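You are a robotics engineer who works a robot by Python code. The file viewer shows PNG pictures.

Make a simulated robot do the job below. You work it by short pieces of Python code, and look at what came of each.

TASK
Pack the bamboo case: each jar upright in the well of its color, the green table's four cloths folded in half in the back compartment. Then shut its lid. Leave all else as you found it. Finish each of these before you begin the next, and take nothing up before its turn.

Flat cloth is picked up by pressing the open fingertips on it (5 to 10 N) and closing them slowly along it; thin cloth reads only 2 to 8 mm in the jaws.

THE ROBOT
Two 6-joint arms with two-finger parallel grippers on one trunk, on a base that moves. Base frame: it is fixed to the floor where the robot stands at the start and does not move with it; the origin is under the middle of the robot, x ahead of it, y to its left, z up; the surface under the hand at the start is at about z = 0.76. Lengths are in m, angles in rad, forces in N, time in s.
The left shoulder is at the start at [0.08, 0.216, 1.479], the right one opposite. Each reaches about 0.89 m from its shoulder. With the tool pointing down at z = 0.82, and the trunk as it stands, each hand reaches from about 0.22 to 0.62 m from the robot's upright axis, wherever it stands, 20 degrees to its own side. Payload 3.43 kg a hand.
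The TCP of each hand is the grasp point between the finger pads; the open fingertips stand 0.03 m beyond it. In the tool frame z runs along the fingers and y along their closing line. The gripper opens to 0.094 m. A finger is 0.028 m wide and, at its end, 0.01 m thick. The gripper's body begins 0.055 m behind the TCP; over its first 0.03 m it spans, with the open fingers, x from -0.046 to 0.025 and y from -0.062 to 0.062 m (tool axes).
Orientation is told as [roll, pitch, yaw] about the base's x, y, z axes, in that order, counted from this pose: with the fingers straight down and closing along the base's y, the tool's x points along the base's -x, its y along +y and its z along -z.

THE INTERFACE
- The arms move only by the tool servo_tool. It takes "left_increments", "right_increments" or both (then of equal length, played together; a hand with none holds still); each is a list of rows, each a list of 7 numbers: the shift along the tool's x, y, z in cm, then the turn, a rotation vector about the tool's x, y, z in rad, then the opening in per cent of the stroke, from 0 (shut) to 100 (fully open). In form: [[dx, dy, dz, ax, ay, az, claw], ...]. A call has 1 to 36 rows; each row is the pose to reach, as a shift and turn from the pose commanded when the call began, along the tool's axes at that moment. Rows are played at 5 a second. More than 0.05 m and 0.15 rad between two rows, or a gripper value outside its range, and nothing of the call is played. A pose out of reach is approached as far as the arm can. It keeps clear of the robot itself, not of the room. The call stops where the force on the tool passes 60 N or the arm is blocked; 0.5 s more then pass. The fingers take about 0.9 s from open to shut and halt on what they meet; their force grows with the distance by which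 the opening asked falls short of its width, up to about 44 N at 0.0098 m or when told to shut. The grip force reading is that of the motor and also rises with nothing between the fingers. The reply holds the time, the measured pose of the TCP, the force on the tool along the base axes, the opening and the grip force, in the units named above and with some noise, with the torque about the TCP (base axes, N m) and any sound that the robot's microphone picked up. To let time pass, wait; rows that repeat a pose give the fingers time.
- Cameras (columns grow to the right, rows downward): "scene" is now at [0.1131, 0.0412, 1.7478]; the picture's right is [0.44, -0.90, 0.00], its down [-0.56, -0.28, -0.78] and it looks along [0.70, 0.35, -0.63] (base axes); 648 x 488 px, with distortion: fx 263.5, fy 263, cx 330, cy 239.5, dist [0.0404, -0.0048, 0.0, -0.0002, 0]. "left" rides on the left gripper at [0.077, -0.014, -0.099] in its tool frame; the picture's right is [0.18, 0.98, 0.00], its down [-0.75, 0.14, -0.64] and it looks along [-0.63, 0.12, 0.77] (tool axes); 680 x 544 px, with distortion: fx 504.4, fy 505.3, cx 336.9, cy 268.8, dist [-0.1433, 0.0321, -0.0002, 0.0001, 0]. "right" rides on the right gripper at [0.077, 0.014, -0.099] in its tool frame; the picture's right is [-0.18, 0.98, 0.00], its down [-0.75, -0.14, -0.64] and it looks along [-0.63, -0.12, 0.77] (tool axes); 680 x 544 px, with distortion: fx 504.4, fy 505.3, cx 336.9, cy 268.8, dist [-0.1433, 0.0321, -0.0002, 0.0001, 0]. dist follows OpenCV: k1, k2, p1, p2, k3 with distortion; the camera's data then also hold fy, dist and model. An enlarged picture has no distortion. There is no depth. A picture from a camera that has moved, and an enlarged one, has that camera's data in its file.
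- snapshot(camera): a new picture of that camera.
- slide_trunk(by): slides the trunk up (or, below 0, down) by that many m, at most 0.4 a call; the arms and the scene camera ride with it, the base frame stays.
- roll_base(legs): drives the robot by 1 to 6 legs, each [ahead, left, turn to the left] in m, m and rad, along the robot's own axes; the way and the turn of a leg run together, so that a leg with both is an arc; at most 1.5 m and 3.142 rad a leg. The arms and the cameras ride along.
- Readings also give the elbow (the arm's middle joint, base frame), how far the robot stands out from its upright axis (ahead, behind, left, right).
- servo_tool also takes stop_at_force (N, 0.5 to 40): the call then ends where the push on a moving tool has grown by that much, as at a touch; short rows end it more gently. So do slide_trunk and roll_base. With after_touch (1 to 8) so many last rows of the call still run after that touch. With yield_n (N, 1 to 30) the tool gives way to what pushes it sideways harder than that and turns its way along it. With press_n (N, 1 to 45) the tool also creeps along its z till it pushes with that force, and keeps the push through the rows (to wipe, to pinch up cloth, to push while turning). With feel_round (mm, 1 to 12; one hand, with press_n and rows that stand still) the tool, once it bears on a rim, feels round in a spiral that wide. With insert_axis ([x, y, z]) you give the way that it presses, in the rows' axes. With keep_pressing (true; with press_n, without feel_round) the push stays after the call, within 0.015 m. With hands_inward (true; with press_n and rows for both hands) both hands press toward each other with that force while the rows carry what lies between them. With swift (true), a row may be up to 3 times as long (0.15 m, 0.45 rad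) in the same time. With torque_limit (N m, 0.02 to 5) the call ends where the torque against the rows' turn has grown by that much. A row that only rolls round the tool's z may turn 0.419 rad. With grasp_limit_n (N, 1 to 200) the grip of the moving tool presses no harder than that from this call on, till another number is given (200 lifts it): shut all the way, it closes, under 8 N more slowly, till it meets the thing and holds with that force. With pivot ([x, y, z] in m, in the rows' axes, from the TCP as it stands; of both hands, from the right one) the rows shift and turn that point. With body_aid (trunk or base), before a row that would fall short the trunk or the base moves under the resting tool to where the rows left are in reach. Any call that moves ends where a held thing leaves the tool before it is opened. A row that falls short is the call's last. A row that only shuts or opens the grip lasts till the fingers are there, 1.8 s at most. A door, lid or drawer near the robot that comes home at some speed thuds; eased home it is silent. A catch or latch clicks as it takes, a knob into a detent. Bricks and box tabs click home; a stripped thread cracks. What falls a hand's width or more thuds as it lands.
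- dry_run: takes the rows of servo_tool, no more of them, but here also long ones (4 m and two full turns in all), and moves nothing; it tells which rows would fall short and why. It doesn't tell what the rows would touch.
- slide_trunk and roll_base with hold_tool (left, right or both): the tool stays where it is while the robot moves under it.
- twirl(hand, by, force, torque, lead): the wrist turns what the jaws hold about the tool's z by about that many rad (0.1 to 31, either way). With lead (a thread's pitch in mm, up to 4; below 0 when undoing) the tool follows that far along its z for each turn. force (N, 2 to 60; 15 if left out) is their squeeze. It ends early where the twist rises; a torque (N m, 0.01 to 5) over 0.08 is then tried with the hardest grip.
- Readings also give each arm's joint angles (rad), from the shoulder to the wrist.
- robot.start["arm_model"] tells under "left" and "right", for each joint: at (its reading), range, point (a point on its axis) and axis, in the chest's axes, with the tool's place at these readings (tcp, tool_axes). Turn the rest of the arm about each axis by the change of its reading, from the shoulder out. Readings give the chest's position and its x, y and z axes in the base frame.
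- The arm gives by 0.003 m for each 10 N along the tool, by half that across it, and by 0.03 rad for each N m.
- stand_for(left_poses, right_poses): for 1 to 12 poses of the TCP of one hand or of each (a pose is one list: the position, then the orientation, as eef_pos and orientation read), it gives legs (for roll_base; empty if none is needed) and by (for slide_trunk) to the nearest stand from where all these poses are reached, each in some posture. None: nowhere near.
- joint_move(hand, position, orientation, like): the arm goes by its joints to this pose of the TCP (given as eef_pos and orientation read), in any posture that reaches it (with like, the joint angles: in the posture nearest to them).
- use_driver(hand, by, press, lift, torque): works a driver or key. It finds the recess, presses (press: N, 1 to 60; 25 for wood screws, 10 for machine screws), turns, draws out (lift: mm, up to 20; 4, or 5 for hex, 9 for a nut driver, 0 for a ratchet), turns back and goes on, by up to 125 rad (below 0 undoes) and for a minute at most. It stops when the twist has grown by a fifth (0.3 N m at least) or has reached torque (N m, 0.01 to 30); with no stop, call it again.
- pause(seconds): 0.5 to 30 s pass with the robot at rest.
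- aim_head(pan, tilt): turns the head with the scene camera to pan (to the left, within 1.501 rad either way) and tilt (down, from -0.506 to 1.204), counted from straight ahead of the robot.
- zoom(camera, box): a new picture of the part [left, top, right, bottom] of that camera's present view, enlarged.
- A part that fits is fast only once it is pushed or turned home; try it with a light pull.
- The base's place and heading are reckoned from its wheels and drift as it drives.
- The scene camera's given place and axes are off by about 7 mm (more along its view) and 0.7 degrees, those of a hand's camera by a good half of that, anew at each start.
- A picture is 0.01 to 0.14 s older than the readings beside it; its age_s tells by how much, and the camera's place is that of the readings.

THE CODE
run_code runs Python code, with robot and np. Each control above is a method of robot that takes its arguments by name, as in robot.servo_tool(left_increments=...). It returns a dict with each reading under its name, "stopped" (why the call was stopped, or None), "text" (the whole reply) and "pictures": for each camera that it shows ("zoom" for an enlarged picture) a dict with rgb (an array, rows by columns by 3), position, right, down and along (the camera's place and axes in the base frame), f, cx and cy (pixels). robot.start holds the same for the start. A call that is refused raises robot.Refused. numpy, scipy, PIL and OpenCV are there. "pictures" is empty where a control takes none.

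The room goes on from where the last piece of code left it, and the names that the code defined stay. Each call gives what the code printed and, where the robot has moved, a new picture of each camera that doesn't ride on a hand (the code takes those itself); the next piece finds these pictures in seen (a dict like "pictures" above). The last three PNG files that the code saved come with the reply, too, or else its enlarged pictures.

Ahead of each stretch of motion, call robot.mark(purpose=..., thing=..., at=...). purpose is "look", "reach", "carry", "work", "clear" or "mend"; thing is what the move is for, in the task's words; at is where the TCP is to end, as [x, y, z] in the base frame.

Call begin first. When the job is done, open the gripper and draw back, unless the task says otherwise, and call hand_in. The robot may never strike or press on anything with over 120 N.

Request:
begin()

```text
The code runs in /workdir/runs/start0.
time: 0.0
left_eef_pos: [0.4117, 0.4852, 0.9996]
left_orientation: [0.0, 0.0, 0.0]
left_contact_force: [0.0, 0.0, 0.0]
left_torque: [0.0, 0.0, 0.0]
left_finger_gap: 0.094
left_gripper_force: 0.0
left_joint angles: [0.682, 0.22, 0.0, 1.693, 0.0, -1.913, -0.682]
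left_elbow: [0.17, 0.288, 1.133]
right_eef_pos: [0.6363, 0.0455, 1.1755]
right_orientation: [0.0, 0.0, 0.0]
right_contact_force: [0.0, 0.0, 0.0]
right_torque: [0.0, 0.0, 0.0]
right_finger_gap: 0.094
right_gripper_force: 0.1
right_joint angles: [-0.438, 0.909, 0.0, 1.079, 0.0, -1.988, 0.438]
right_elbow: [0.36, -0.084, 1.286]
trunk travel left (down, up): [-0.81, 0.03]
robot x, y, heading: [-0.0004, -0.0003, -0.007]
stands out: [0.69, 0.33, 0.55, 0.31]
chest position: [0.0004, 0.0002, 1.4786]
chest axes: [[1.0, 0.0, -0.0003], [0.0, 1.0, -0.0001], [0.0003, 0.0001, 1.0]]
head pan, tilt: [0.461, 0.675]
at 0 s; pictures: scene
```

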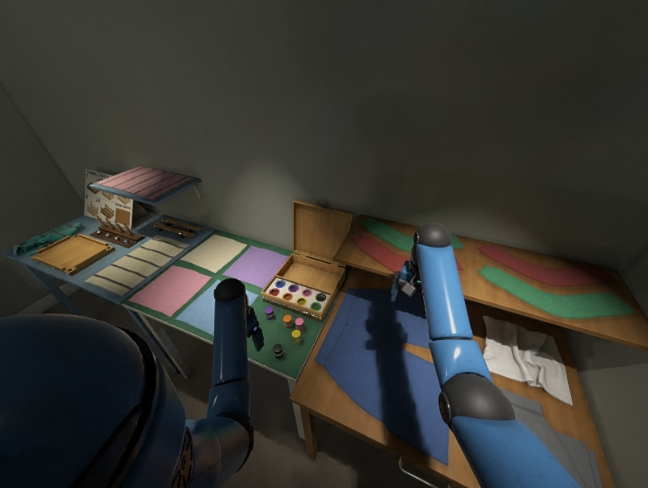

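```python
print(robot.start.keys())
print(robot.start['arm_model'])
p=robot.start['pictures']
for k,v in p.items():
    print(k,{a:b for a,b in v.items() if a!='rgb'})
z=robot.zoom(camera='scene',box=[240,190,370,320])
print(z.keys(), z['text'])
z2=robot.zoom(camera='scene',box=[230,270,350,390])
z3=robot.zoom(camera='scene',box=[110,210,310,370])
```

```text
dict_keys(['stopped', 'text', 'time', 'left_eef_pos', 'left_orientation', 'left_contact_force', 'left_torque', 'left_finger_gap', 'left_gripper_force', 'left_joint angles', 'left_elbow', 'right_eef_pos', 'right_orientation', 'right_contact_force', 'right_torque', 'right_finger_gap', 'right_gripper_force', 'right_joint angles', 'right_elbow', 'trunk travel left (down, up)', 'robot x, y, heading', 'stands out', 'chest position', 'chest axes', 'head pan, tilt', 'pictures', 'arm_model'])
{'left': {'at': [0.6826, 0.22078, 0.0, 1.69227, 0.00017, -1.91288, -0.68242], 'range': [[-1.8675, 1.8675], [-1.15192, 2.16421], [0.0, 0.0], [0.03491, 2.56563], [-2.86234, 2.86234], [-2.00713, 2.00713], [-3.00197, 3.00197]], 'point': [[0.0796, 0.2154, 0.1021], [0.0796, 0.2155, 0.0003], [0.0981, 0.2305, -0.1058], [0.1693, 0.2883, -0.3453], [0.2532, 0.3566, -0.346], [0.411, 0.4849, -0.2734], [0.4111, 0.4849, -0.3434]], 'axis': [[-0.0003, -0.0001, 1.0], [0.6308, -0.7759, 0.0001], [0.0, 0.0, 0.0], [0.6308, -0.7759, 0.0001], [-0.7308, -0.5942, -0.3359], [0.6308, -0.7759, 0.0002], [-0.0005, -0.0002, 1.0]], 'slides': [False, False, False, False, False, False, False], 'tcp': [0.4111, 0.4849, -0.4784], 'tool_axes': [[-1.0, -0.0002, -0.0005], [-0.0002, 1.0, 0.0002], [0.0005, 0.0002, -1.0]]}, 'right': {'at': [-0.43895, 0.91019, 0.0, 1.07931, -0.00017, -1.98845, 0.43843], 'range': [[-1.8675, 1.8675], [-1.15192, 2.16421], [0.0, 0.0], [0.03491, 2.56563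], [-2.86234, 2.86234], [-2.00713, 2.00713], [-3.00197, 3.00197]], 'point': [[0.0796, -0.2158, 0.1021], [0.0796, -0.2158, 0.0002], [0.1574, -0.1793, -0.0665], [0.3593, -0.0845, -0.1929], [0.4569, -0.0387, -0.1854], [0.6355, 0.0452, -0.0975], [0.6356, 0.0452, -0.1675]], 'axis': [[0.0003, 0.0001, -1.0], [0.4249, -0.9052, 0.0], [0.0, 0.0, 0.0], [0.4249, -0.9052, 0.0], [0.827, 0.3882, 0.4068], [0.4249, -0.9052, 0.0001], [0.0011, 0.0004, -1.0]], 'slides': [False, False, False, False, False, False, False], 'tcp': [0.6357, 0.0452, -0.3025], 'tool_axes': [[-1.0, -0.0005, -0.0011], [-0.0005, 1.0, 0.0004], [0.0011, 0.0004, -1.0]]}}
scene {'position': array([0.1131, 0.0412, 1.7478]), 'right': array([ 0.4441, -0.896 ,  0.    ]), 'down': array([-0.5607, -0.2779, -0.78  ]), 'along': array([ 0.6989,  0.3464, -0.6258]), 'f': 263.5, 'cx': 330.0, 'cy': 239.5, 'fy': 263.0, 'dist': array([ 0.0404, -0.0048,  0.    , -0.0002,  0.    ]), 'model': 'radial', 'age_s': 0.029}
right {'position': array([0.5589, 0.0597, 1.2749]), 'right': array([0.1853, 0.9827, 0.    ]), 'down': array([ 0.7528, -0.1419,  0.6428]), 'along': array([ 0.6317, -0.1192, -0.766 ]), 'f': 504.4, 'cx': 336.9, 'cy': 268.8, 'fy': 505.3, 'dist': array([-1.433e-01,  3.210e-02, -2.000e-04,  1.000e-04,  0.000e+00]), 'model': 'radial', 'age_s': 0.03}
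left {'position': array([0.3341, 0.4707, 1.0991]), 'right': array([-1.826e-01,  9.832e-01, -5.000e-04]), 'down': array([0.7535, 0.1403, 0.6423]), 'along': array([ 0.6316,  0.1169, -0.7664]), 'f': 504.4, 'cx': 336.9, 'cy': 268.8, 'fy': 505.3, 'dist': array([-1.433e-01,  3.210e-02, -2.000e-04,  1.000e-04,  0.000e+00]), 'model': 'radial', 'age_s': 0.029}
dict_keys(['stopped', 'text', '3.76 times; it has an f, cx and cy of its own', 'pictures']) 3.76 times; it has an f, cx and cy of its own
at 0 s; pictures: 002_zoom.png, 003_zoom.png, 004_zoom.png
```

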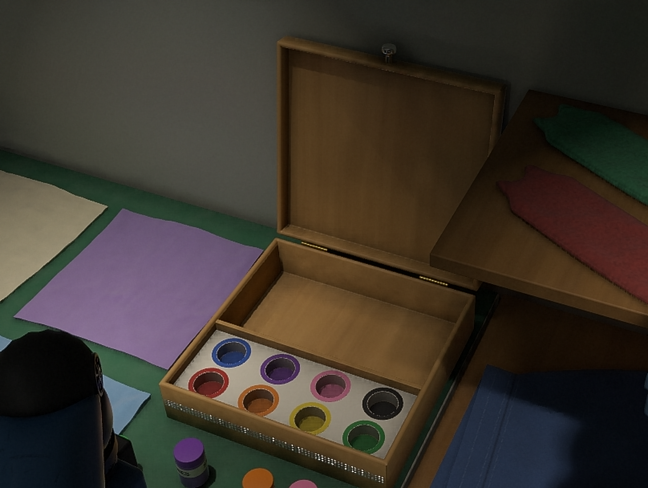

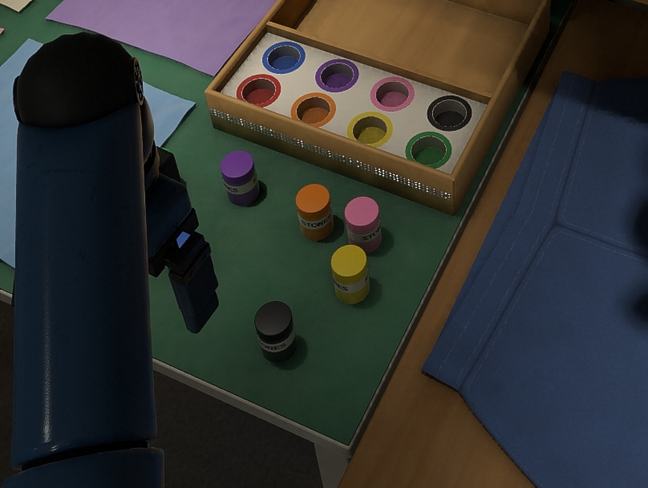

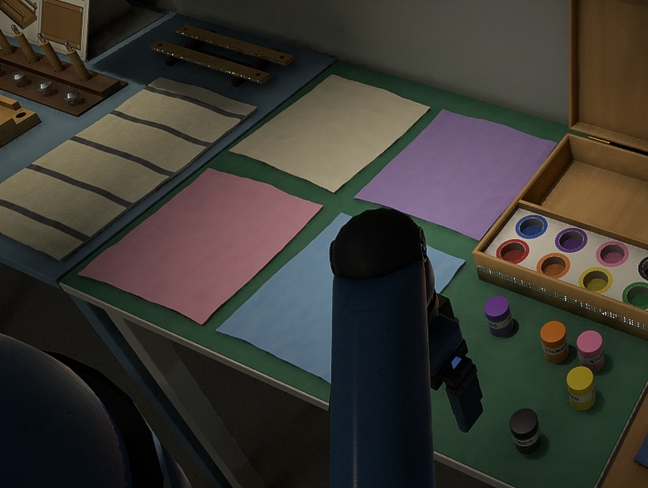

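```python
import cv2, json
from PIL import Image
def save(pic,name,scale=1,gain=1.0):
    im=pic['rgb']
    if gain!=1.0:
        im=(255*(im/255.0)**(1/gain)).astype(np.uint8)
    if scale!=1: im=cv2.resize(im,None,fx=scale,fy=scale,interpolation=cv2.INTER_CUBIC)
    Image.fromarray(im).save(name)
def ray(pic,u,v):
    fy=pic.get('fy',pic['f'])
    K=np.array([[pic['f'],0,pic['cx']],[0,fy,pic['cy']],[0,0,1.]])
    d=pic.get('dist',None)
    if d is None: d=np.zeros(5)
    x,y=cv2.undistortPoints(np.array([[[u,v]]],float),K,np.array(d,float)).ravel()
    r=np.array(pic['along'])+x*np.array(pic['right'])+y*np.array(pic['down'])
    return np.array(pic['position']),r/np.linalg.norm(r)
def atz(pic,u,v,z):
    o,r=ray(pic,u,v)
    return o+r*(z-o[2])/r[2]
def proj(pic,P):
    P=np.atleast_2d(P)-np.array(pic['position'])
    c=np.stack([P@np.array(pic['right']),P@np.array(pic['down']),P@np.array(pic['along'])],1)
    fy=pic.get('fy',pic['f'])
    K=np.array([[pic['f'],0,pic['cx']],[0,fy,pic['cy']],[0,0,1.]])
    d=pic.get('dist',None)
    if d is None: d=np.zeros(5)
    uv,_=cv2.projectPoints(c.reshape(-1,1,3),np.zeros(3),np.zeros(3),K,np.array(d,float))
    return uv.reshape(-1,2)
def tri(obs):
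    A=np.zeros((3,3));b=np.zeros(3)
    for pic,u,v in obs:
        o,r=ray(pic,u,v);M=np.eye(3)-np.outer(r,r);A+=M;b+=M@o
    P=np.linalg.solve(A,b)
    res=[np.linalg.norm(np.cross(P-ray(*o)[0],ray(*o)[1])) for o in obs]
    return P,res
np.set_printoptions(precision=4,suppress=True,linewidth=150)
L0=robot.snapshot(camera='left')['pictures']['left']
R0=robot.snapshot(camera='right')['pictures']['right']
save(L0,'L0.png',1.5,1.4);save(R0,'R0.png',1.5,1.4)
Z1=z['pictures']['zoom'];Z2=z2['pictures']['zoom'];Z3=z3['pictures']['zoom']
print({a:b for a,b in Z1.items() if a!='rgb'})
for n,uv in dict(tabFL=(60,283),tabBL=(337,59),pink1=(79,273),pink2=(203,323),pink3=(323,206),pink4=(209,168),cream1=(230,151),cream2=(334,191),cream3=(431,107),cream4=(333,74),pur1=(356,197),pur4=(442,110),pur3=(557,143),blue1=(217,329),blue4=(343,213),blue3=(465,260)).items():
    print(n,atz(Z3,*uv,0.76))
for n,uv in dict(tabFR=(351,446),caseFR=(452,213),caseFL=(213,125),purple=(242,193),orange=(316,228),pink=(364,239),yellow=(351,291),black=(277,348)).items():
    print(n,atz(Z2,*uv,0.76))
```

```text
{'position': array([0.1131, 0.0412, 1.7478]), 'right': array([ 0.4441, -0.896 ,  0.    ]), 'down': array([-0.5607, -0.2779, -0.78  ]), 'along': array([ 0.6989,  0.3464, -0.6258]), 'f': 989.6, 'cx': 417.2, 'cy': 185.8, 'age_s': 0.029}
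tabFL [0.3843 1.223  0.76  ]
tabBL [0.9934 1.2704 0.76  ]
pink1 [0.409  1.2155 0.76  ]
pink2 [0.431  0.9691 0.76  ]
pink3 [0.6769 0.9868 0.76  ]
pink4 [0.6553 1.2331 0.76  ]
cream1 [0.702  1.2365 0.76  ]
cream2 [0.7107 0.9962 0.76  ]
cream3 [0.9581 0.9957 0.76  ]
cream4 [0.9521 1.2401 0.76  ]
pur1 [0.7167 0.9527 0.76  ]
pur4 [0.9604 0.9712 0.76  ]
pur3 [0.9793 0.7245 0.76  ]
blue1 [0.433  0.9425 0.76  ]
blue4 [0.68   0.9456 0.76  ]
blue3 [0.6905 0.7041 0.76  ]
tabFR [0.4443 0.3389 0.76  ]
caseFR [0.6923 0.3694 0.76  ]
caseFL [0.6736 0.6651 0.76  ]
purple [0.6146 0.5815 0.76  ]
orange [0.6139 0.4873 0.76  ]
pink [0.625 0.436 0.76 ]
yellow [0.5699 0.4173 0.76  ]
black [0.4893 0.4489 0.76  ]
at 0 s; pictures: L0.png, R0.png
```

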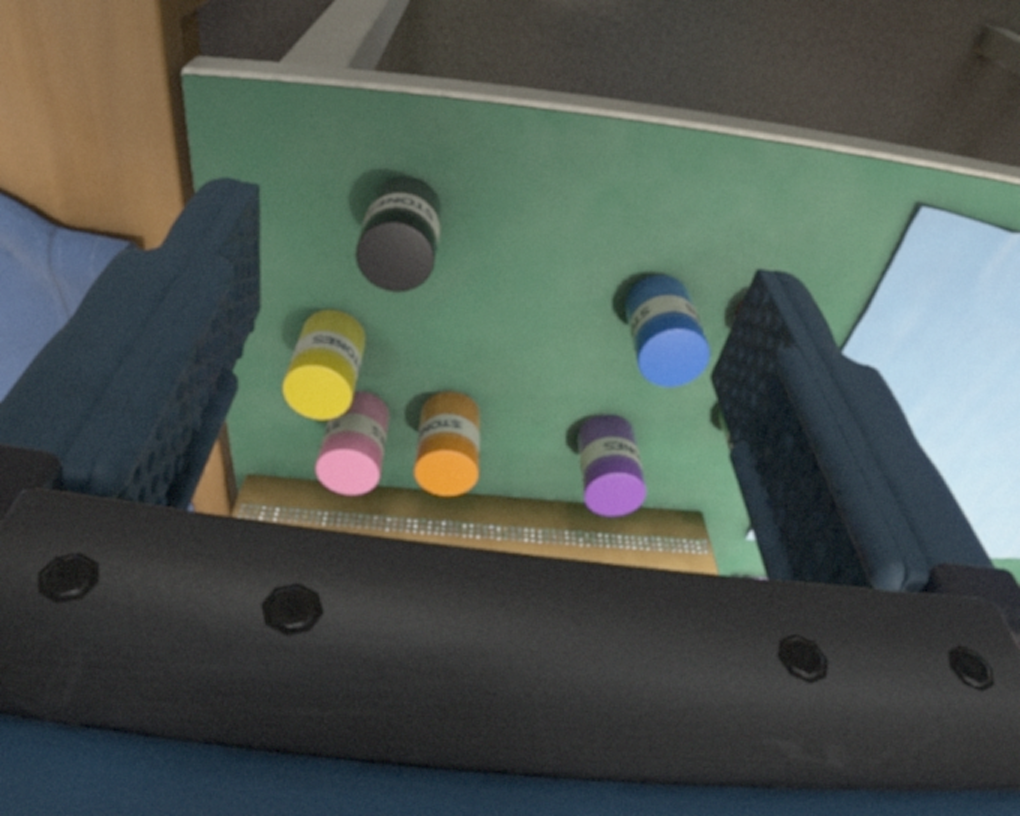

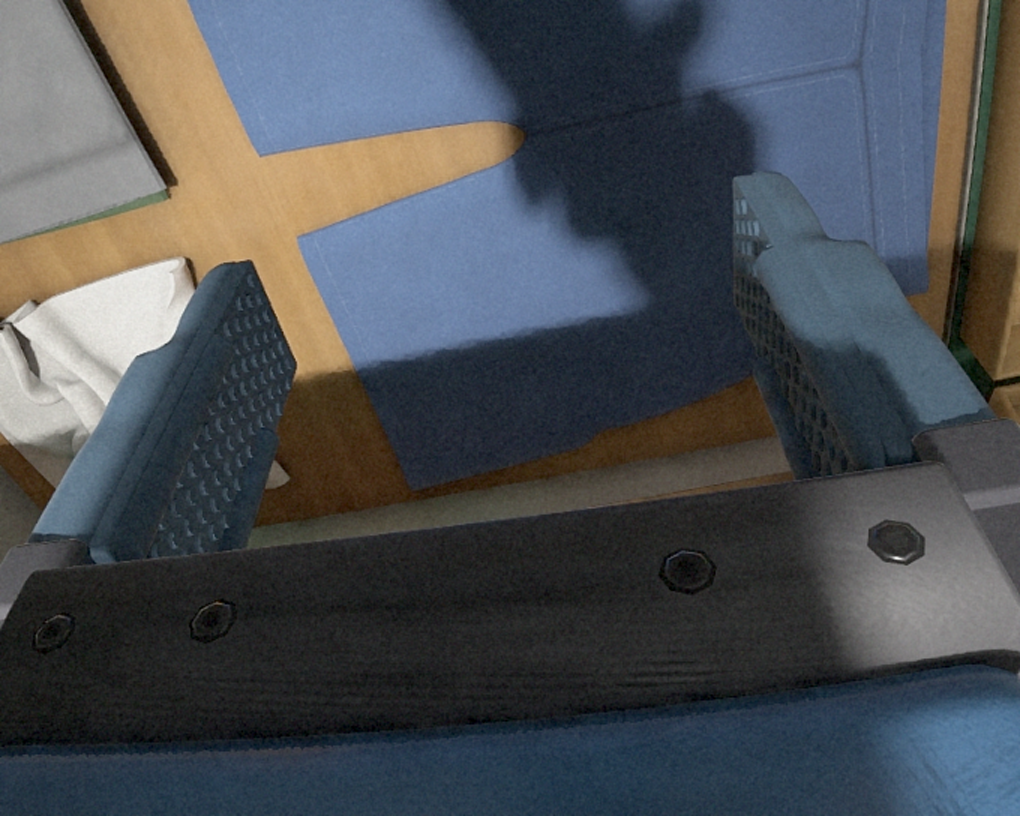

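```python
from scipy.spatial.transform import Rotation as Rot, Slerp
from scipy.optimize import least_squares
AM=robot.start['arm_model']
RT0=np.diag([-1.,1,-1])
def o2R(o): return Rot.from_euler('xyz',o).as_matrix()@RT0
def R2o(R): return Rot.from_matrix(R@RT0).as_euler('xyz')
def fk(hand,q):
    m=AM[hand]; R=np.eye(3); t=np.zeros(3); pts=[]
    for i in range(7):
        a=np.array(m['axis'][i]); p=np.array(m['point'][i])
        pts.append(R@p+t)
        if np.linalg.norm(a)<0.5: continue
        Ri=Rot.from_rotvec(a/np.linalg.norm(a)*(q[i]-m['at'][i])).as_matrix()
        t=t+R@(p-Ri@p); R=R@Ri
    return R@np.array(m['tcp'])+t, R@np.array(m['tool_axes']).T, np.array(pts)
def ik(hand,p,R,q0=None):
    m=AM[hand]; idx=[0,1,3,4,5,6]
    q0=np.array(m['at'] if q0 is None else q0,float)
    lo=np.array([m['range'][i][0] for i in idx]);hi=np.array([m['range'][i][1] for i in idx])
    def f(x):
        q=np.zeros(7);q[idx]=x
        pp,RR,_=fk(hand,q)
        return np.r_[pp-p,0.2*Rot.from_matrix(RR@R.T).as_rotvec()]
    s=least_squares(f,np.clip(q0[idx],lo+1e-3,hi-1e-3),bounds=(lo,hi))
    q=np.zeros(7);q[idx]=s.x
    return q,np.linalg.norm(s.fun)
for h in [1.479,1.4,1.35,1.3,1.25,1.2]:
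  for zt in [0.79,0.9,0.98]:
    ok=[x for x in np.arange(0.15,0.85,0.02) if ik('left',np.array([x,0.216,zt-h]),RT0)[1]<1e-3]
    print(h,zt,round(min(ok),2),round(max(ok),2))
s=1/1.5
for n,uv in dict(tabFR=(186,72),tabF2=(1015,178),caseFR=(246,476),caseFL=(702,512),blue1=(920,206)).items():
    print(n,atz(L0,uv[0]*s,uv[1]*s,0.76))
print(tri([(L0,246*s,476*s),(Z2,452,213)]),tri([(L0,702*s,512*s),(Z2,213,125)]))
for n,a,b in [('black',(396,254),(274,319)),('yellow',(318,388),(350,260)),('pink',(349,467),(362,211)),('orange',(447,470),(313,198)),('purple',(615,491),(237,164))]:
    print(n,tri([(L0,a[0]*s,a[1]*s),(Z2,*b)]))
z4=robot.zoom(camera='scene',box=[100,290,340,470]); save(z4['pictures']['zoom'],'a.png',1.5,1.8)
z5=robot.zoom(camera='scene',box=[270,190,410,330]); save(z5['pictures']['zoom'],'b.png',1.5,1.4)
```

```text
1.479 0.79 0.15 0.55
1.479 0.9 0.15 0.65
1.479 0.98 0.15 0.69
1.4 0.79 0.15 0.63
1.4 0.9 0.15 0.69
1.4 0.98 0.57 0.73
1.35 0.79 0.15 0.65
1.35 0.9 0.19 0.71
1.35 0.98 0.65 0.73
1.3 0.79 0.15 0.69
1.3 0.9 0.61 0.73
1.3 0.98 0.69 0.75
1.25 0.79 0.17 0.71
1.25 0.9 0.67 0.73
1.25 0.98 0.71 0.75
1.2 0.79 0.59 0.73
1.2 0.9 0.69 0.75
1.2 0.98 0.73 0.75
tabFR [0.4507 0.3474 0.76  ]
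tabF2 [0.4231 0.7458 0.76  ]
caseFR [0.7049 0.3681 0.76  ]
caseFL [0.6833 0.6703 0.76  ]
blue1 [0.4488 0.7035 0.76  ]
(array([0.6912, 0.3693, 0.7682]), [np.float64(0.0037708765934345544), np.float64(0.0037708765934346498)]) (array([0.6659, 0.6584, 0.7752]), [np.float64(0.00248517091231825), np.float64(0.0024851709123182874)])
black (array([0.4988, 0.4517, 0.8024]), [np.float64(0.003757377121251488), np.float64(0.003757377121251625)])
yellow (array([0.579 , 0.42  , 0.8061]), [np.float64(0.003426115475324021), np.float64(0.0034261154753240366)])
pink (array([0.6294, 0.4379, 0.8083]), [np.float64(0.003643328005057951), np.float64(0.003643328005058066)])
orange (array([0.6192, 0.4897, 0.8107]), [np.float64(0.003993379533643289), np.float64(0.003993379533643268)])
purple (array([0.6145, 0.5804, 0.8161]), [np.float64(0.00348549617140897), np.float64(0.00348549617140862)])
at 0 s; pictures: a.png, b.png
```

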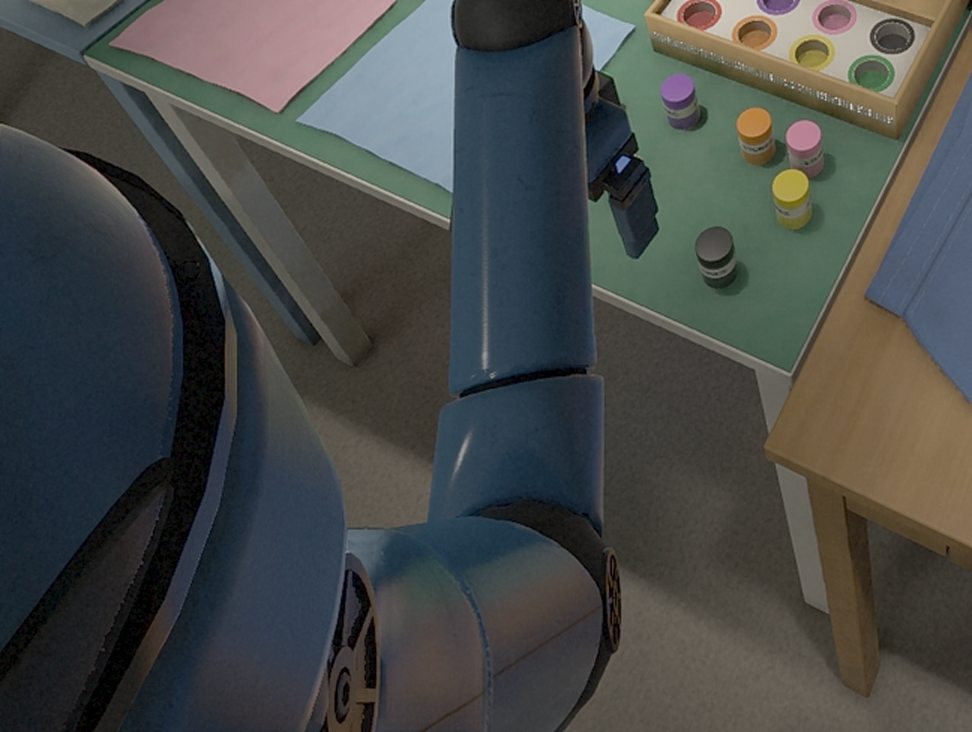

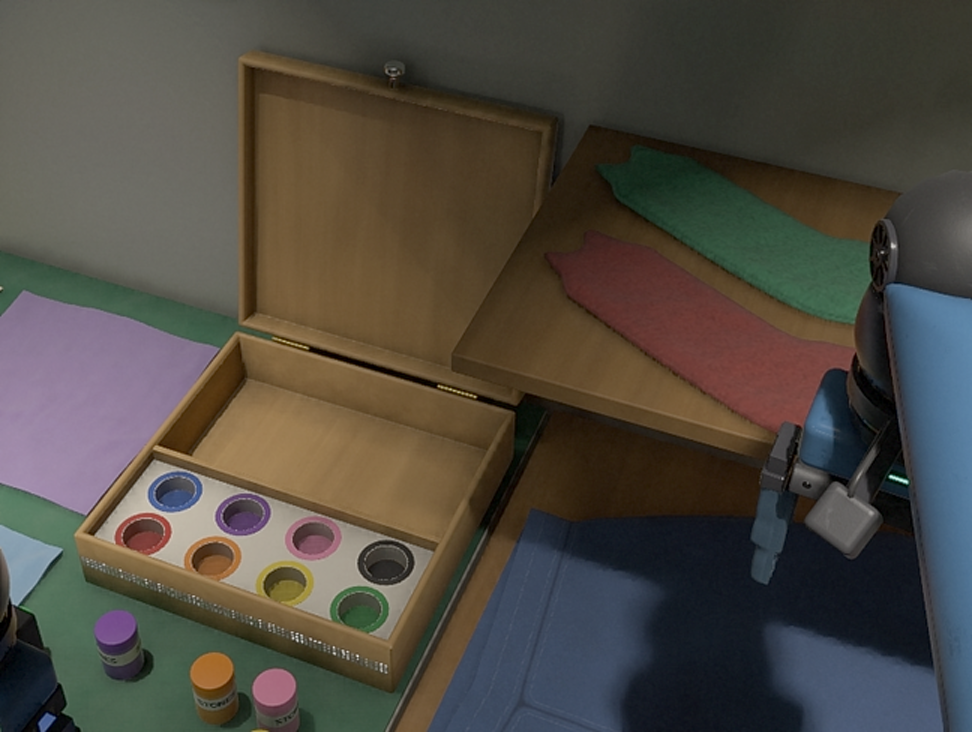

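```python
Z5=z5['pictures']['zoom'];Z4=z4['pictures']['zoom']
for zz in [0.95,1.0,1.05,1.1]:
    print(zz,atz(Z5,590/1.5,127/1.5,zz),atz(Z5,453/1.5,352/1.5,zz))
print('legs',atz(Z4,355/1.5,364/1.5,0),atz(Z4,815/1.5,608/1.5,0),atz(Z4,868/1.5,695/1.5,0),'woodcorner',atz(Z4,768/1.5,445/1.5,0.76))
robot.mark(purpose='look',thing='green table and floor ahead',at=[0.636,0.045,1.175])
r=robot.aim_head(pan=0.0,tilt=1.05)
print(r['text'])
```

```text
0.95 [1.275  0.4343 0.95  ] [0.8977 0.4119 0.95  ]
1.0 [1.2021 0.4097 1.    ] [0.8485 0.3887 1.    ]
1.05 [1.1293 0.385  1.05  ] [0.7993 0.3655 1.05  ]
1.1 [1.0565 0.3604 1.1   ] [0.7502 0.3422 1.1   ]
legs [0.4099 1.1819 0.    ] [0.4565 0.3818 0.    ] [0.4079 0.2749 0.    ] woodcorner [0.3863 0.3266 0.76  ]
time: 1.3
left_eef_pos: [0.4116, 0.4851, 0.9997]
left_orientation: [0.0, 0.0, 0.0]
left_contact_force: [0.0, 0.0, 0.0]
left_torque: [0.0, 0.02, -0.01]
left_finger_gap: 0.094
left_gripper_force: 0.0
left_joint angles: [0.682, 0.22, 0.0, 1.693, 0.0, -1.913, -0.682]
left_elbow: [0.17, 0.288, 1.133]
right_eef_pos: [0.6363, 0.0454, 1.1756]
right_orientation: [0.0, 0.0, 0.0]
right_contact_force: [-0.1, -0.1, 0.0]
right_torque: [0.03, -0.03, -0.01]
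right_finger_gap: 0.094
right_gripper_force: 0.1
right_joint angles: [-0.438, 0.909, 0.0, 1.079, 0.0, -1.988, 0.438]
right_elbow: [0.36, -0.084, 1.286]
trunk travel left (down, up): [-0.81, 0.03]
robot x, y, heading: [-0.0004, -0.0003, -0.007]
stands out: [0.69, 0.33, 0.55, 0.31]
chest position: [0.0003, 0.0001, 1.4786]
chest axes: [[1.0, 0.0, -0.0002], [0.0, 1.0, -0.0001], [0.0002, 0.0001, 1.0]]
head pan, tilt: [0.0, 1.049]
at 1 s; pictures: scene
```

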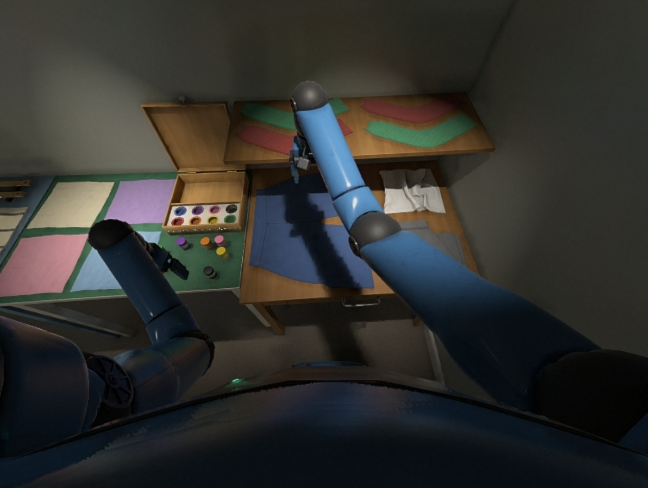

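```python
S1=seen['scene']
robot.mark(purpose='reach',thing='jars on the green table',at=[0.80,0.86,1.175])
r=robot.roll_base(legs=[[0.0,0.55,0.0],[0.17,0.21,0.075]])
print(r['text'])
```

```text
time: 7.1
left_eef_pos: [0.5478, 1.2588, 1.0008]
left_orientation: [0.002, -0.002, 0.059]
left_contact_force: [-0.3, 0.6, -1.2]
left_torque: [-0.09, -0.01, -0.02]
left_finger_gap: 0.094
left_gripper_force: 0.0
left_joint angles: [0.682, 0.222, 0.0, 1.691, 0.0, -1.911, -0.682]
left_elbow: [0.319, 1.05, 1.133]
right_eef_pos: [0.7976, 0.8326, 1.1762]
right_orientation: [0.002, -0.002, 0.059]
right_contact_force: [0.9, 1.2, -0.1]
right_torque: [0.06, 0.18, 0.03]
right_finger_gap: 0.094
right_gripper_force: 0.1
right_joint angles: [-0.438, 0.909, 0.0, 1.079, 0.0, -1.988, 0.438]
right_elbow: [0.53, 0.689, 1.286]
trunk travel left (down, up): [-0.81, 0.03]
robot x, y, heading: [0.1671, 0.7543, 0.063]
stands out: [0.69, 0.39, 0.54, 0.35]
chest position: [0.165, 0.7494, 1.4786]
chest axes: [[0.9983, 0.0589, 0.001], [-0.0589, 0.9983, 0.002], [-0.0009, -0.002, 1.0]]
head pan, tilt: [0.0, 1.049]
at 7 s; pictures: scene
```

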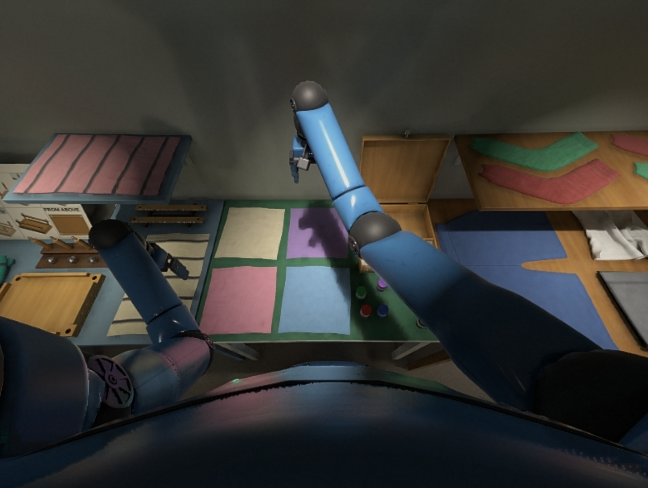

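```python
S2=seen['scene']
def zoom(cam,box,name=None,scale=1.5,gain=1.3):
    p=robot.zoom(camera=cam,box=box)['pictures']['zoom']
    if name: save(p,name,scale,gain)
    return p
def snap(cam,name=None,scale=1.5,gain=1.3):
    p=robot.snapshot(camera=cam)['pictures'][cam]
    if name: save(p,name,scale,gain)
    return p
A1=zoom('scene',[185,195,385,345],'a.png')
A2=zoom('scene',[335,260,445,343],'b.png')
A3=zoom('scene',[330,120,500,248],'c.png')
Ra=snap('right')
print({a:b for a,b in S2.items() if a!='rgb'})
```

```text
{'position': array([0.2652, 0.7548, 1.7172]), 'right': array([ 0.0584, -0.9983, -0.002 ]), 'down': array([-0.8653, -0.0496, -0.4988]), 'along': array([ 0.4979,  0.0308, -0.8667]), 'f': 263.5, 'cx': 330.0, 'cy': 239.5, 'fy': 263.0, 'dist': array([ 0.0404, -0.0048,  0.    , -0.0002,  0.    ]), 'model': 'radial', 'age_s': 0.044}
at 7 s; pictures: a.png, b.png, c.png
```

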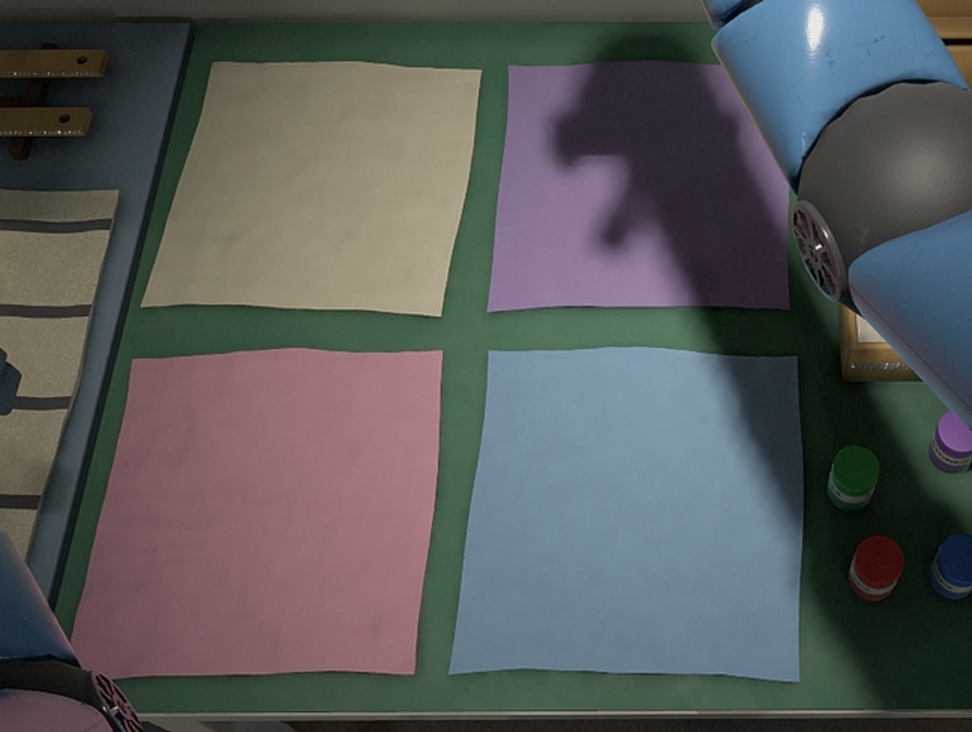

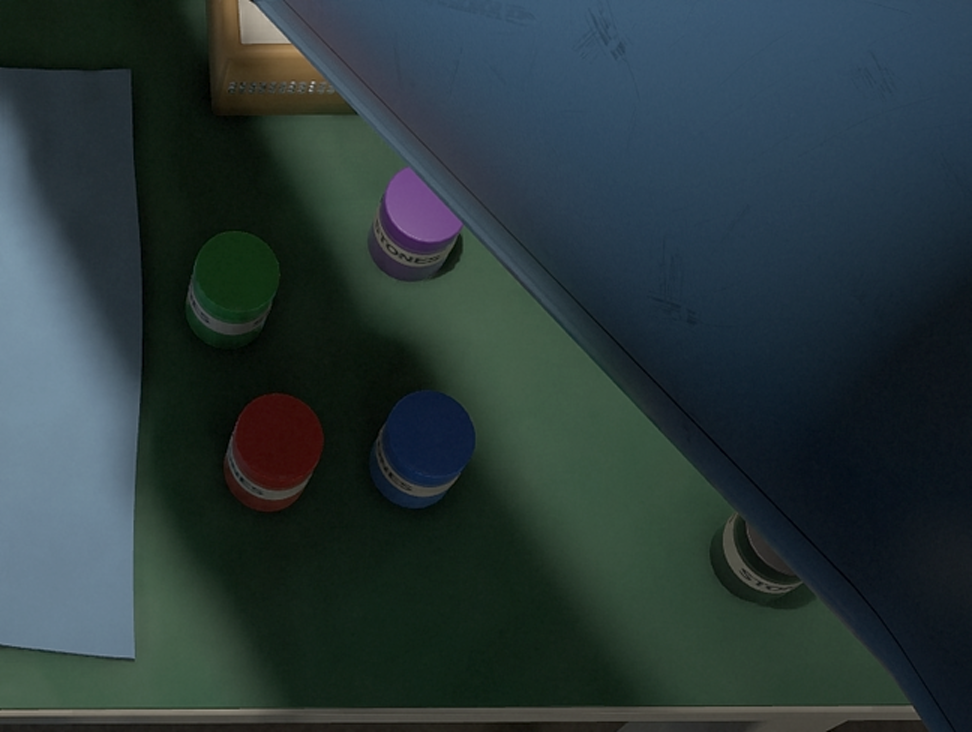

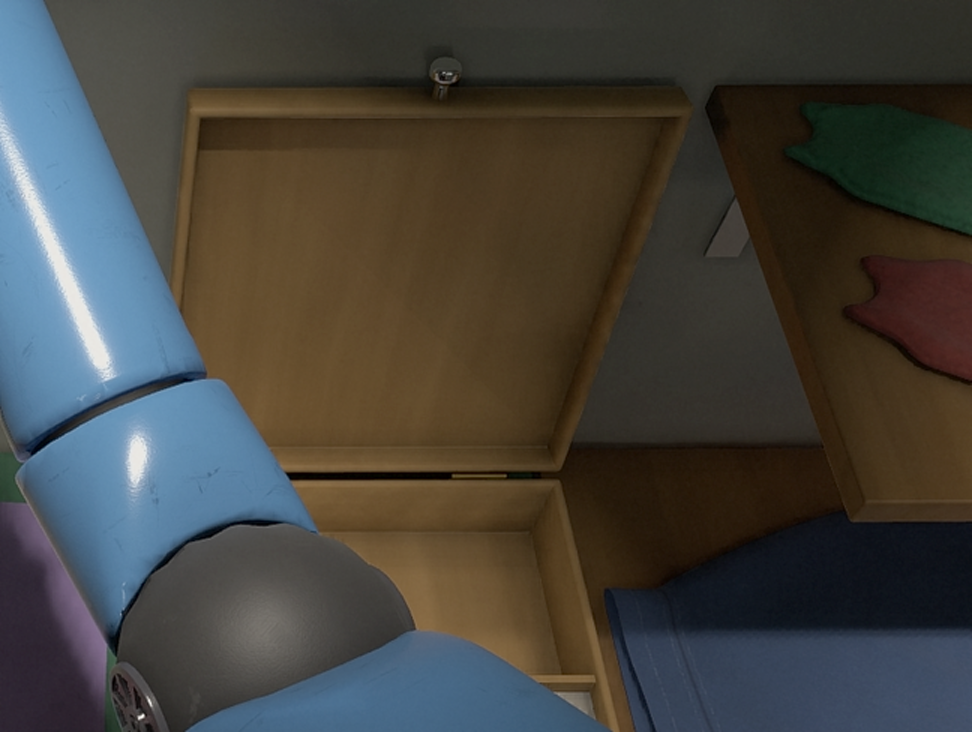

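```python
s=1/1.5
def A(pic,u,v,z,s=1/1.5): return atz(pic,(u+.5)*s-.5,(v+.5)*s-.5,z)
def O(pic,u,v,s=1/1.5): return (pic,(u+.5)*s-.5,(v+.5)*s-.5)
for n,c in dict(cream=[(141,307),(442,317),(482,70),(213,62)],pink=[(68,678),(415,674),(442,351),(133,359)],blue=[(449,674),(799,682),(798,356),(489,351)],purple=[(487,312),(790,309),(785,66),(509,66)]).items():
    P=np.array([A(A1,*uv,0.76)[:2] for uv in c]); print(n,P.round(3).tolist(),np.linalg.norm(P-np.roll(P,1,0),axis=1))
print('table front',A(A1,140,712,.76),A(A1,960,709,.76),'back',A(A1,196,24,.76),A(A1,690,24,.76))
for n,uv in dict(green=(237,268),red=(279,435),blue=(431,433),purple=(424,203)).items(): print(n,A(A2,*uv,0.812))
print('caseFL',A(A2,213,114,.76))
print('knob',tri([O(A3,446,70),O(Z5,394,68)]))
print('lidTL',tri([O(A3,191,101),O(Z5,241,60)]))
print('lidTR',tri([O(A3,692,107),O(Z5,555,123)]))
print('shelfFL',tri([O(A3,862,502),O(Z5,453,354)]))
print('shelfBL',tri([O(A3,717,86),O(Z5,590,127)]))
print('caseBR top',tri([O(A3,559,481),O(Z5,514,408)]))
print('purple',tri([O(A2,424,203),(Z2,237,164)]))
print('pink cloth',tri([O(A1,442,351),(Z3,323,206)]),tri([O(A1,415,674),(Z3,203,323)]))
save(Ra,'a.png',1.5,1.3)
```

```text
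cream [[0.704, 1.246], [0.709, 0.997], [0.96, 1.0], [0.955, 1.249]] [0.2507 0.2493 0.2506 0.2489]
pink [[0.412, 1.217], [0.429, 0.971], [0.679, 0.992], [0.658, 1.24]] [0.2464 0.2466 0.2505 0.2487]
blue [[0.431, 0.947], [0.44, 0.698], [0.691, 0.704], [0.681, 0.954]] [0.2505 0.249  0.2515 0.2497]
purple [[0.716, 0.96], [0.733, 0.712], [0.98, 0.722], [0.966, 0.976]] [0.2503 0.2492 0.2475 0.2536]
table front [0.3928 1.1597 0.76  ] [0.4283 0.585  0.76  ] back [0.9975 1.2755 0.76  ] [1.0238 0.8127 0.76  ]
green [0.5833 0.6629 0.812 ]
red [0.5167 0.6467 0.812 ]
blue [0.5209 0.5877 0.812 ]
purple [0.6154 0.5866 0.812 ]
caseFL [0.6717 0.6682 0.76  ]
knob (array([1.04  , 0.5398, 1.1202]), [np.float64(0.0006423728692999506), np.float64(0.0006423728693001889)])
lidTL (array([1.0236, 0.689 , 1.101 ]), [np.float64(0.0035068230777932567), np.float64(0.003506823077793471)])
lidTR (array([1.0423, 0.3879, 1.1023]), [np.float64(0.002083650278875265), np.float64(0.002083650278875192)])
shelfFL (array([0.7566, 0.3456, 1.0913]), [np.float64(0.00030563499344018243), np.float64(0.00030563499344009624)])
shelfBL (array([1.0704, 0.3651, 1.0919]), [np.float64(0.0010780732417741735), np.float64(0.0010780732417743103)])
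caseBR top (array([0.9784, 0.3868, 0.8199]), [np.float64(0.001965798672968291), np.float64(0.0019657986729684487)])
purple (array([0.6196, 0.5846, 0.802 ]), [np.float64(0.00032322186492944843), np.float64(0.00032322186492938457)])
pink cloth (array([0.6815, 0.9936, 0.7531]), [np.float64(0.0005251281684054329), np.float64(0.000525128168405535)]) (array([0.4309, 0.9716, 0.7574]), [np.float64(0.0010106237870214575), np.float64(0.0010106237870214294)])
at 7 s; pictures: a.png
```

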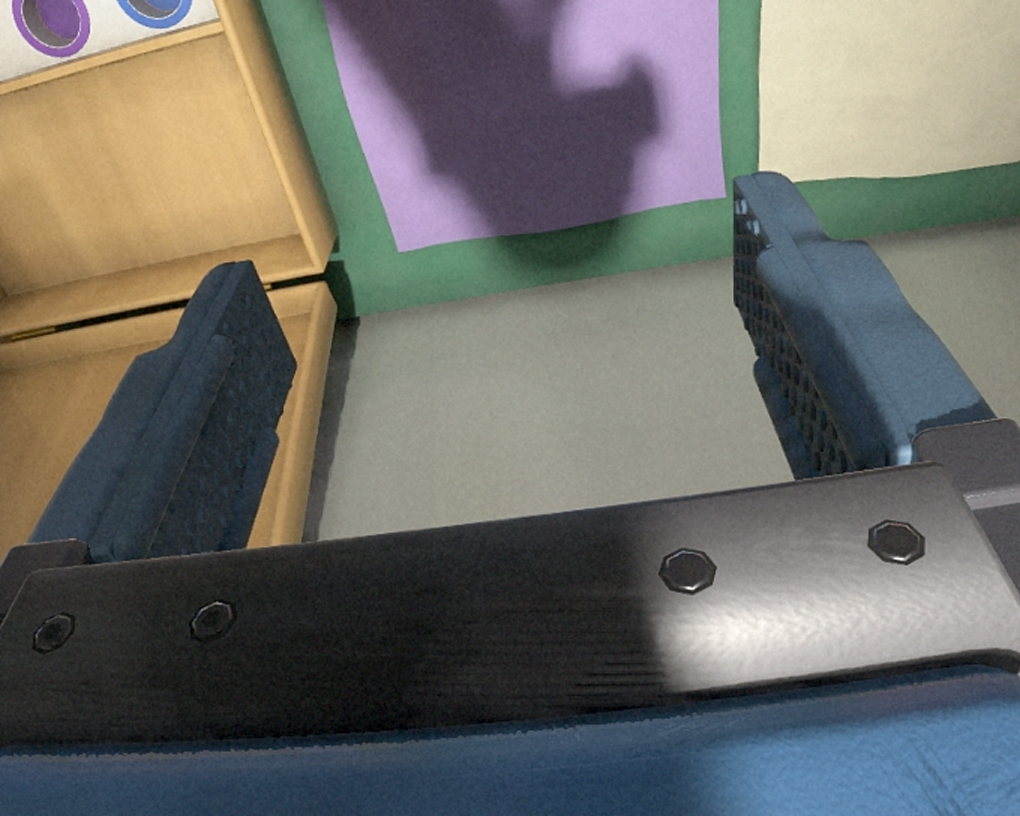

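```python
from scipy.interpolate import CubicSpline, PchipInterpolator
ST=dict(r)
CLAW={'left':100.,'right':100.}
def upd(r):
    for k,v in r.items():
        if k!='pictures': ST[k]=v
    return r
def pose(h): return np.array(ST[h+'_eef_pos'],float),o2R(ST[h+'_orientation'])
def YR(yaw,pitch=0.,roll=0.):
    # roll about the hand's own axes first, then yaw
    return o2R([roll,pitch,yaw])
def g2c(g): return float(np.clip(g/0.094*100,0,100))
def show(r=None,hands=('left','right')):
    if r is not None and r.get('stopped'): print('STOPPED:',r['stopped'])
    for h in hands:
        print(h,'p',ST[h+'_eef_pos'],'o',ST[h+'_orientation'],'F',ST[h+'_contact_force'],'gap',ST[h+'_finger_gap'],'gf',ST[h+'_gripper_force'])
    if r is not None:
        extra=[l for l in r['text'].split('\n') if not any(l.startswith(k) for k in ('time','left_','right_','trunk travel','robot x','stands out','chest','head pan'))]
        if extra: print(extra)
    print('t',ST['time'],'chest',ST['chest position'])
def dense(h,wps,blend=0.03,n=400):
    """wps: list of (p,R,claw). returns dense path with rounded corners"""
    p0,R0=pose(h)
    P=[p0];RR=[R0];C=[CLAW[h]]
    for w in wps:
        P.append(np.array(w[0],float)); RR.append(RR[-1] if w[1] is None else w[1]); C.append(C[-1] if (len(w)<3 or w[2] is None) else w[2])
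    P=np.array(P); rots=Rot.from_matrix(np.array(RR))
    d=np.linalg.norm(np.diff(P,axis=0),axis=1); a=(rots[1:]*rots[:-1].inv()).magnitude()
    return P,rots,np.array(C),d,a
def plan(paths,v=0.2,w=0.62,blend=0.025,ease=2,minrows=2,vs=None):
    """paths: {hand:[(p,R,claw),...]} same number of waypoints. vs: per segment speed. -> {hand:[(p,R,claw)]}"""
    D={h:dense(h,wp) for h,wp in paths.items()}
    m=len(next(iter(paths.values())))
    vs=[v]*m if vs is None else vs
    T=np.array([max(max(D[h][3][i]/vs[i],D[h][4][i]/w,abs(D[h][2][i+1]-D[h][2][i])/110,1e-3) for h in D) for i in range(m)])
    tk=np.r_[0,np.cumsum(T)]
    dt=0.01; k=int(ease*0.2/dt)
    t=np.arange(-k*dt,tk[-1]+k*dt+dt,dt); tc=np.clip(t,0,tk[-1])
    ker=np.ones(k+1)/(k+1)
    N=max(minrows,int(np.ceil((tk[-1]+k*dt)/0.2)))
    out={}
    for h,(P,rots,C,d,a) in D.items():
        X=np.c_[np.stack([np.interp(tc,tk,P[:,j]) for j in range(3)],1),np.interp(tc,tk,C),tc]
        Xs=np.stack([np.convolve(X[:,j],ker,'valid') for j in range(5)],1)
        ii=np.linspace(0,len(Xs)-1,N+1)[1:]
        Y=np.stack([np.interp(ii,np.arange(len(Xs)),Xs[:,j]) for j in range(5)],1)
        sl=Slerp(tk,rots)
        out[h]=[(y[:3],sl(min(y[4],tk[-1])).as_matrix(),float(np.clip(y[3],0,100))) for y in Y]
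        out[h][-1]=(P[-1],rots[-1].as_matrix(),float(C[-1]))
    return out
def torows(h,seq):
    p0,R0=pose(h)
    return [[*(100*R0.T@(p-p0)).round(3).tolist(),*Rot.from_matrix(R0.T@R).as_rotvec().round(4).tolist(),round(c,2)] for p,R,c in seq]
def chest():
    return np.array(ST['chest position']),np.array(ST['chest axes']).T
def check(seqs,ch=None,verbose=False,q0=None):
    c,Rc=chest() if ch is None else ch
    res={}
    for h,seq in seqs.items():
        q=np.array(ST[h+'_joint angles']) if q0 is None else q0[h]; bad=[];qs=[];ez=9
        for i,(p,R,*_) in enumerate(seq):
            q,e=ik(h,Rc.T@(p-c),Rc.T@R,q); qs.append(q)
            ez=min(ez,(Rc@fk(h,q)[2][3]+c)[2])
            if e>1e-3: bad.append((i,round(e,4)))
        qs=np.array(qs)
        print(h,'rows',len(seq),'bad',bad,'qmin',qs.min(0).round(2),'qmax',qs.max(0).round(2),'elbow zmin',round(ez,3))
        res[h]=qs
    return res
def play(seqs,hold=0,**kw):
    seqs={h:s+[s[-1]]*hold for h,s in seqs.items()}
    n=len(next(iter(seqs.values())))
    for i in range(0,n,36):
        args={h+'_increments':torows(h,s[i:i+36]) for h,s in seqs.items()}
        r=upd(robot.servo_tool(**args,**kw))
        for h,s in seqs.items(): CLAW[h]=s[i:i+36][-1][2]
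        if r['stopped']: break
    return r
def go(paths,hold=0,kw={},**pk):
    return play(plan(paths,**pk),hold=hold,**kw)
def mark(p,t,at): robot.mark(purpose=p,thing=t,at=[round(float(x),3) for x in at])
TY=0.062
mark('reach','blue jar',[0.52,0.588,0.83])
r=upd(robot.slide_trunk(by=-0.055)); show(r)
sq=plan({'right':[([0.66,0.57,0.97],YR(TY),60)]})
check(sq)
print(robot.dry_run(right_increments=torows('right',sq['right']))['text'])
```

```text
left p [0.5488, 1.2614, 0.9451] o [0.0, 0.0, 0.059] F [-2.1, 0.8, -0.1] gap 0.094 gf 0.1
right p [0.7992, 0.8351, 1.1215] o [0.0, -0.002, 0.059] F [0.2, 0.4, 0.9] gap 0.094 gf 0.1
t 8.4 chest [0.1666, 0.7526, 1.4235]
right rows 11 bad [(1, np.float64(0.0068)), (2, np.float64(0.0146)), (3, np.float64(0.0189)), (4, np.float64(0.0203)), (5, np.float64(0.0194)), (6, np.float64(0.0167)), (7, np.float64(0.0124)), (8, np.float64(0.0069)), (9, np.float64(0.0024))] qmin [-0.43  0.17  0.    1.12 -0.   -2.01  0.01] qmax [-0.01  0.88  0.    1.84 -0.   -2.    0.43] elbow zmin 1.073
right hand would fall short: row 2, 3, 4, 5, 6, 7, 8, 9, 10, 11 (row 2: joint 5 at its end (1 is at the shoulder); short by 0.017 m and 0.0 rad; another posture of the arm reaches the last pose; with body_aid the robot looks for a place from which the rows are in reach)
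at 8 s; pictures: scene
```

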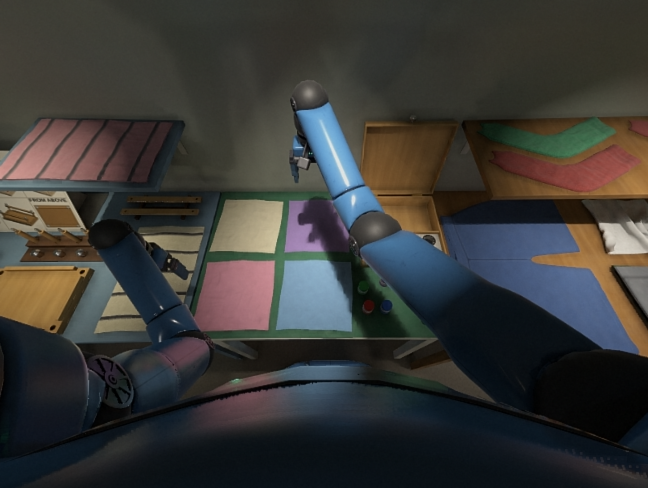

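```python
sq=plan({'right':[([0.76,0.77,1.01],YR(TY),85),([0.67,0.56,0.95],YR(TY),60)]})
check(sq)
d=robot.dry_run(right_increments=torows('right',sq['right']))['text'];print(d)
if 'short' not in d:
    r=play(sq); show(r)
    Rb=snap('right','a.png',1.5,1.1)
```

```text
right rows 12 bad [] qmin [-0.43  0.18  0.    1.1  -0.   -1.99 -0.02] qmax [ 0.02  0.89  0.    1.76 -0.   -1.92  0.43] elbow zmin 1.074
every row is in reach
left p [0.5489, 1.2616, 0.9443] o [0.0, 0.0, 0.059] F [-2.5, 0.8, 0.6] gap 0.094 gf 0.0
right p [0.6696, 0.5598, 0.9487] o [0.005, 0.0, 0.063] F [0.7, 1.4, -0.9] gap 0.057 gf 0.1
["right joints allow a turn about the tool's z of: [2.967, -2.967]"]
t 11.2 chest [0.1669, 0.7529, 1.4235]
at 11 s; pictures: scene, a.png
```

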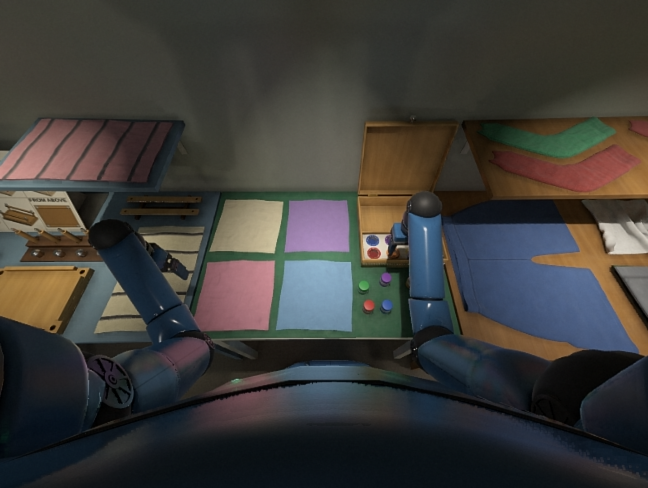

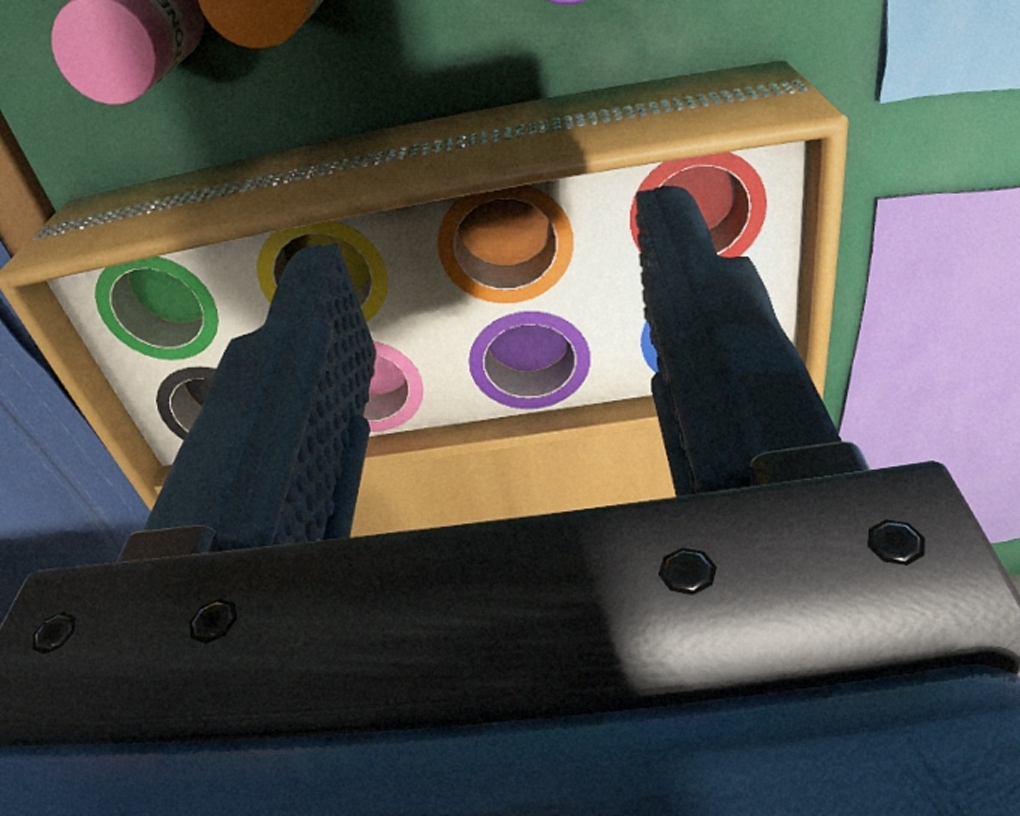

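```python
S3=seen['scene']
B1=zoom('scene',[345,205,455,288])
sq=plan({'right':[([0.515,0.585,0.925],YR(TY),52)]})
check(sq)
r=play(sq); show(r,['right'])
Rc=snap('right','a.png',1.5,1.3)
B2=zoom('scene',[345,190,455,273],'b.png')
```

```text
right rows 6 bad [] qmin [-0.11 -0.25  0.    1.79 -0.   -1.95 -0.02] qmax [ 0.01  0.15  0.    2.15  0.   -1.9   0.1 ] elbow zmin 1.06
right p [0.5149, 0.5853, 0.9256] o [-0.007, 0.004, 0.061] F [2.0, 1.4, 0.3] gap 0.0481 gf 0.0
["right joints allow a turn about the tool's z of: [2.793, -2.967]"]
t 13.3 chest [0.1667, 0.7529, 1.4235]
at 13 s; pictures: scene, a.png, b.png
```

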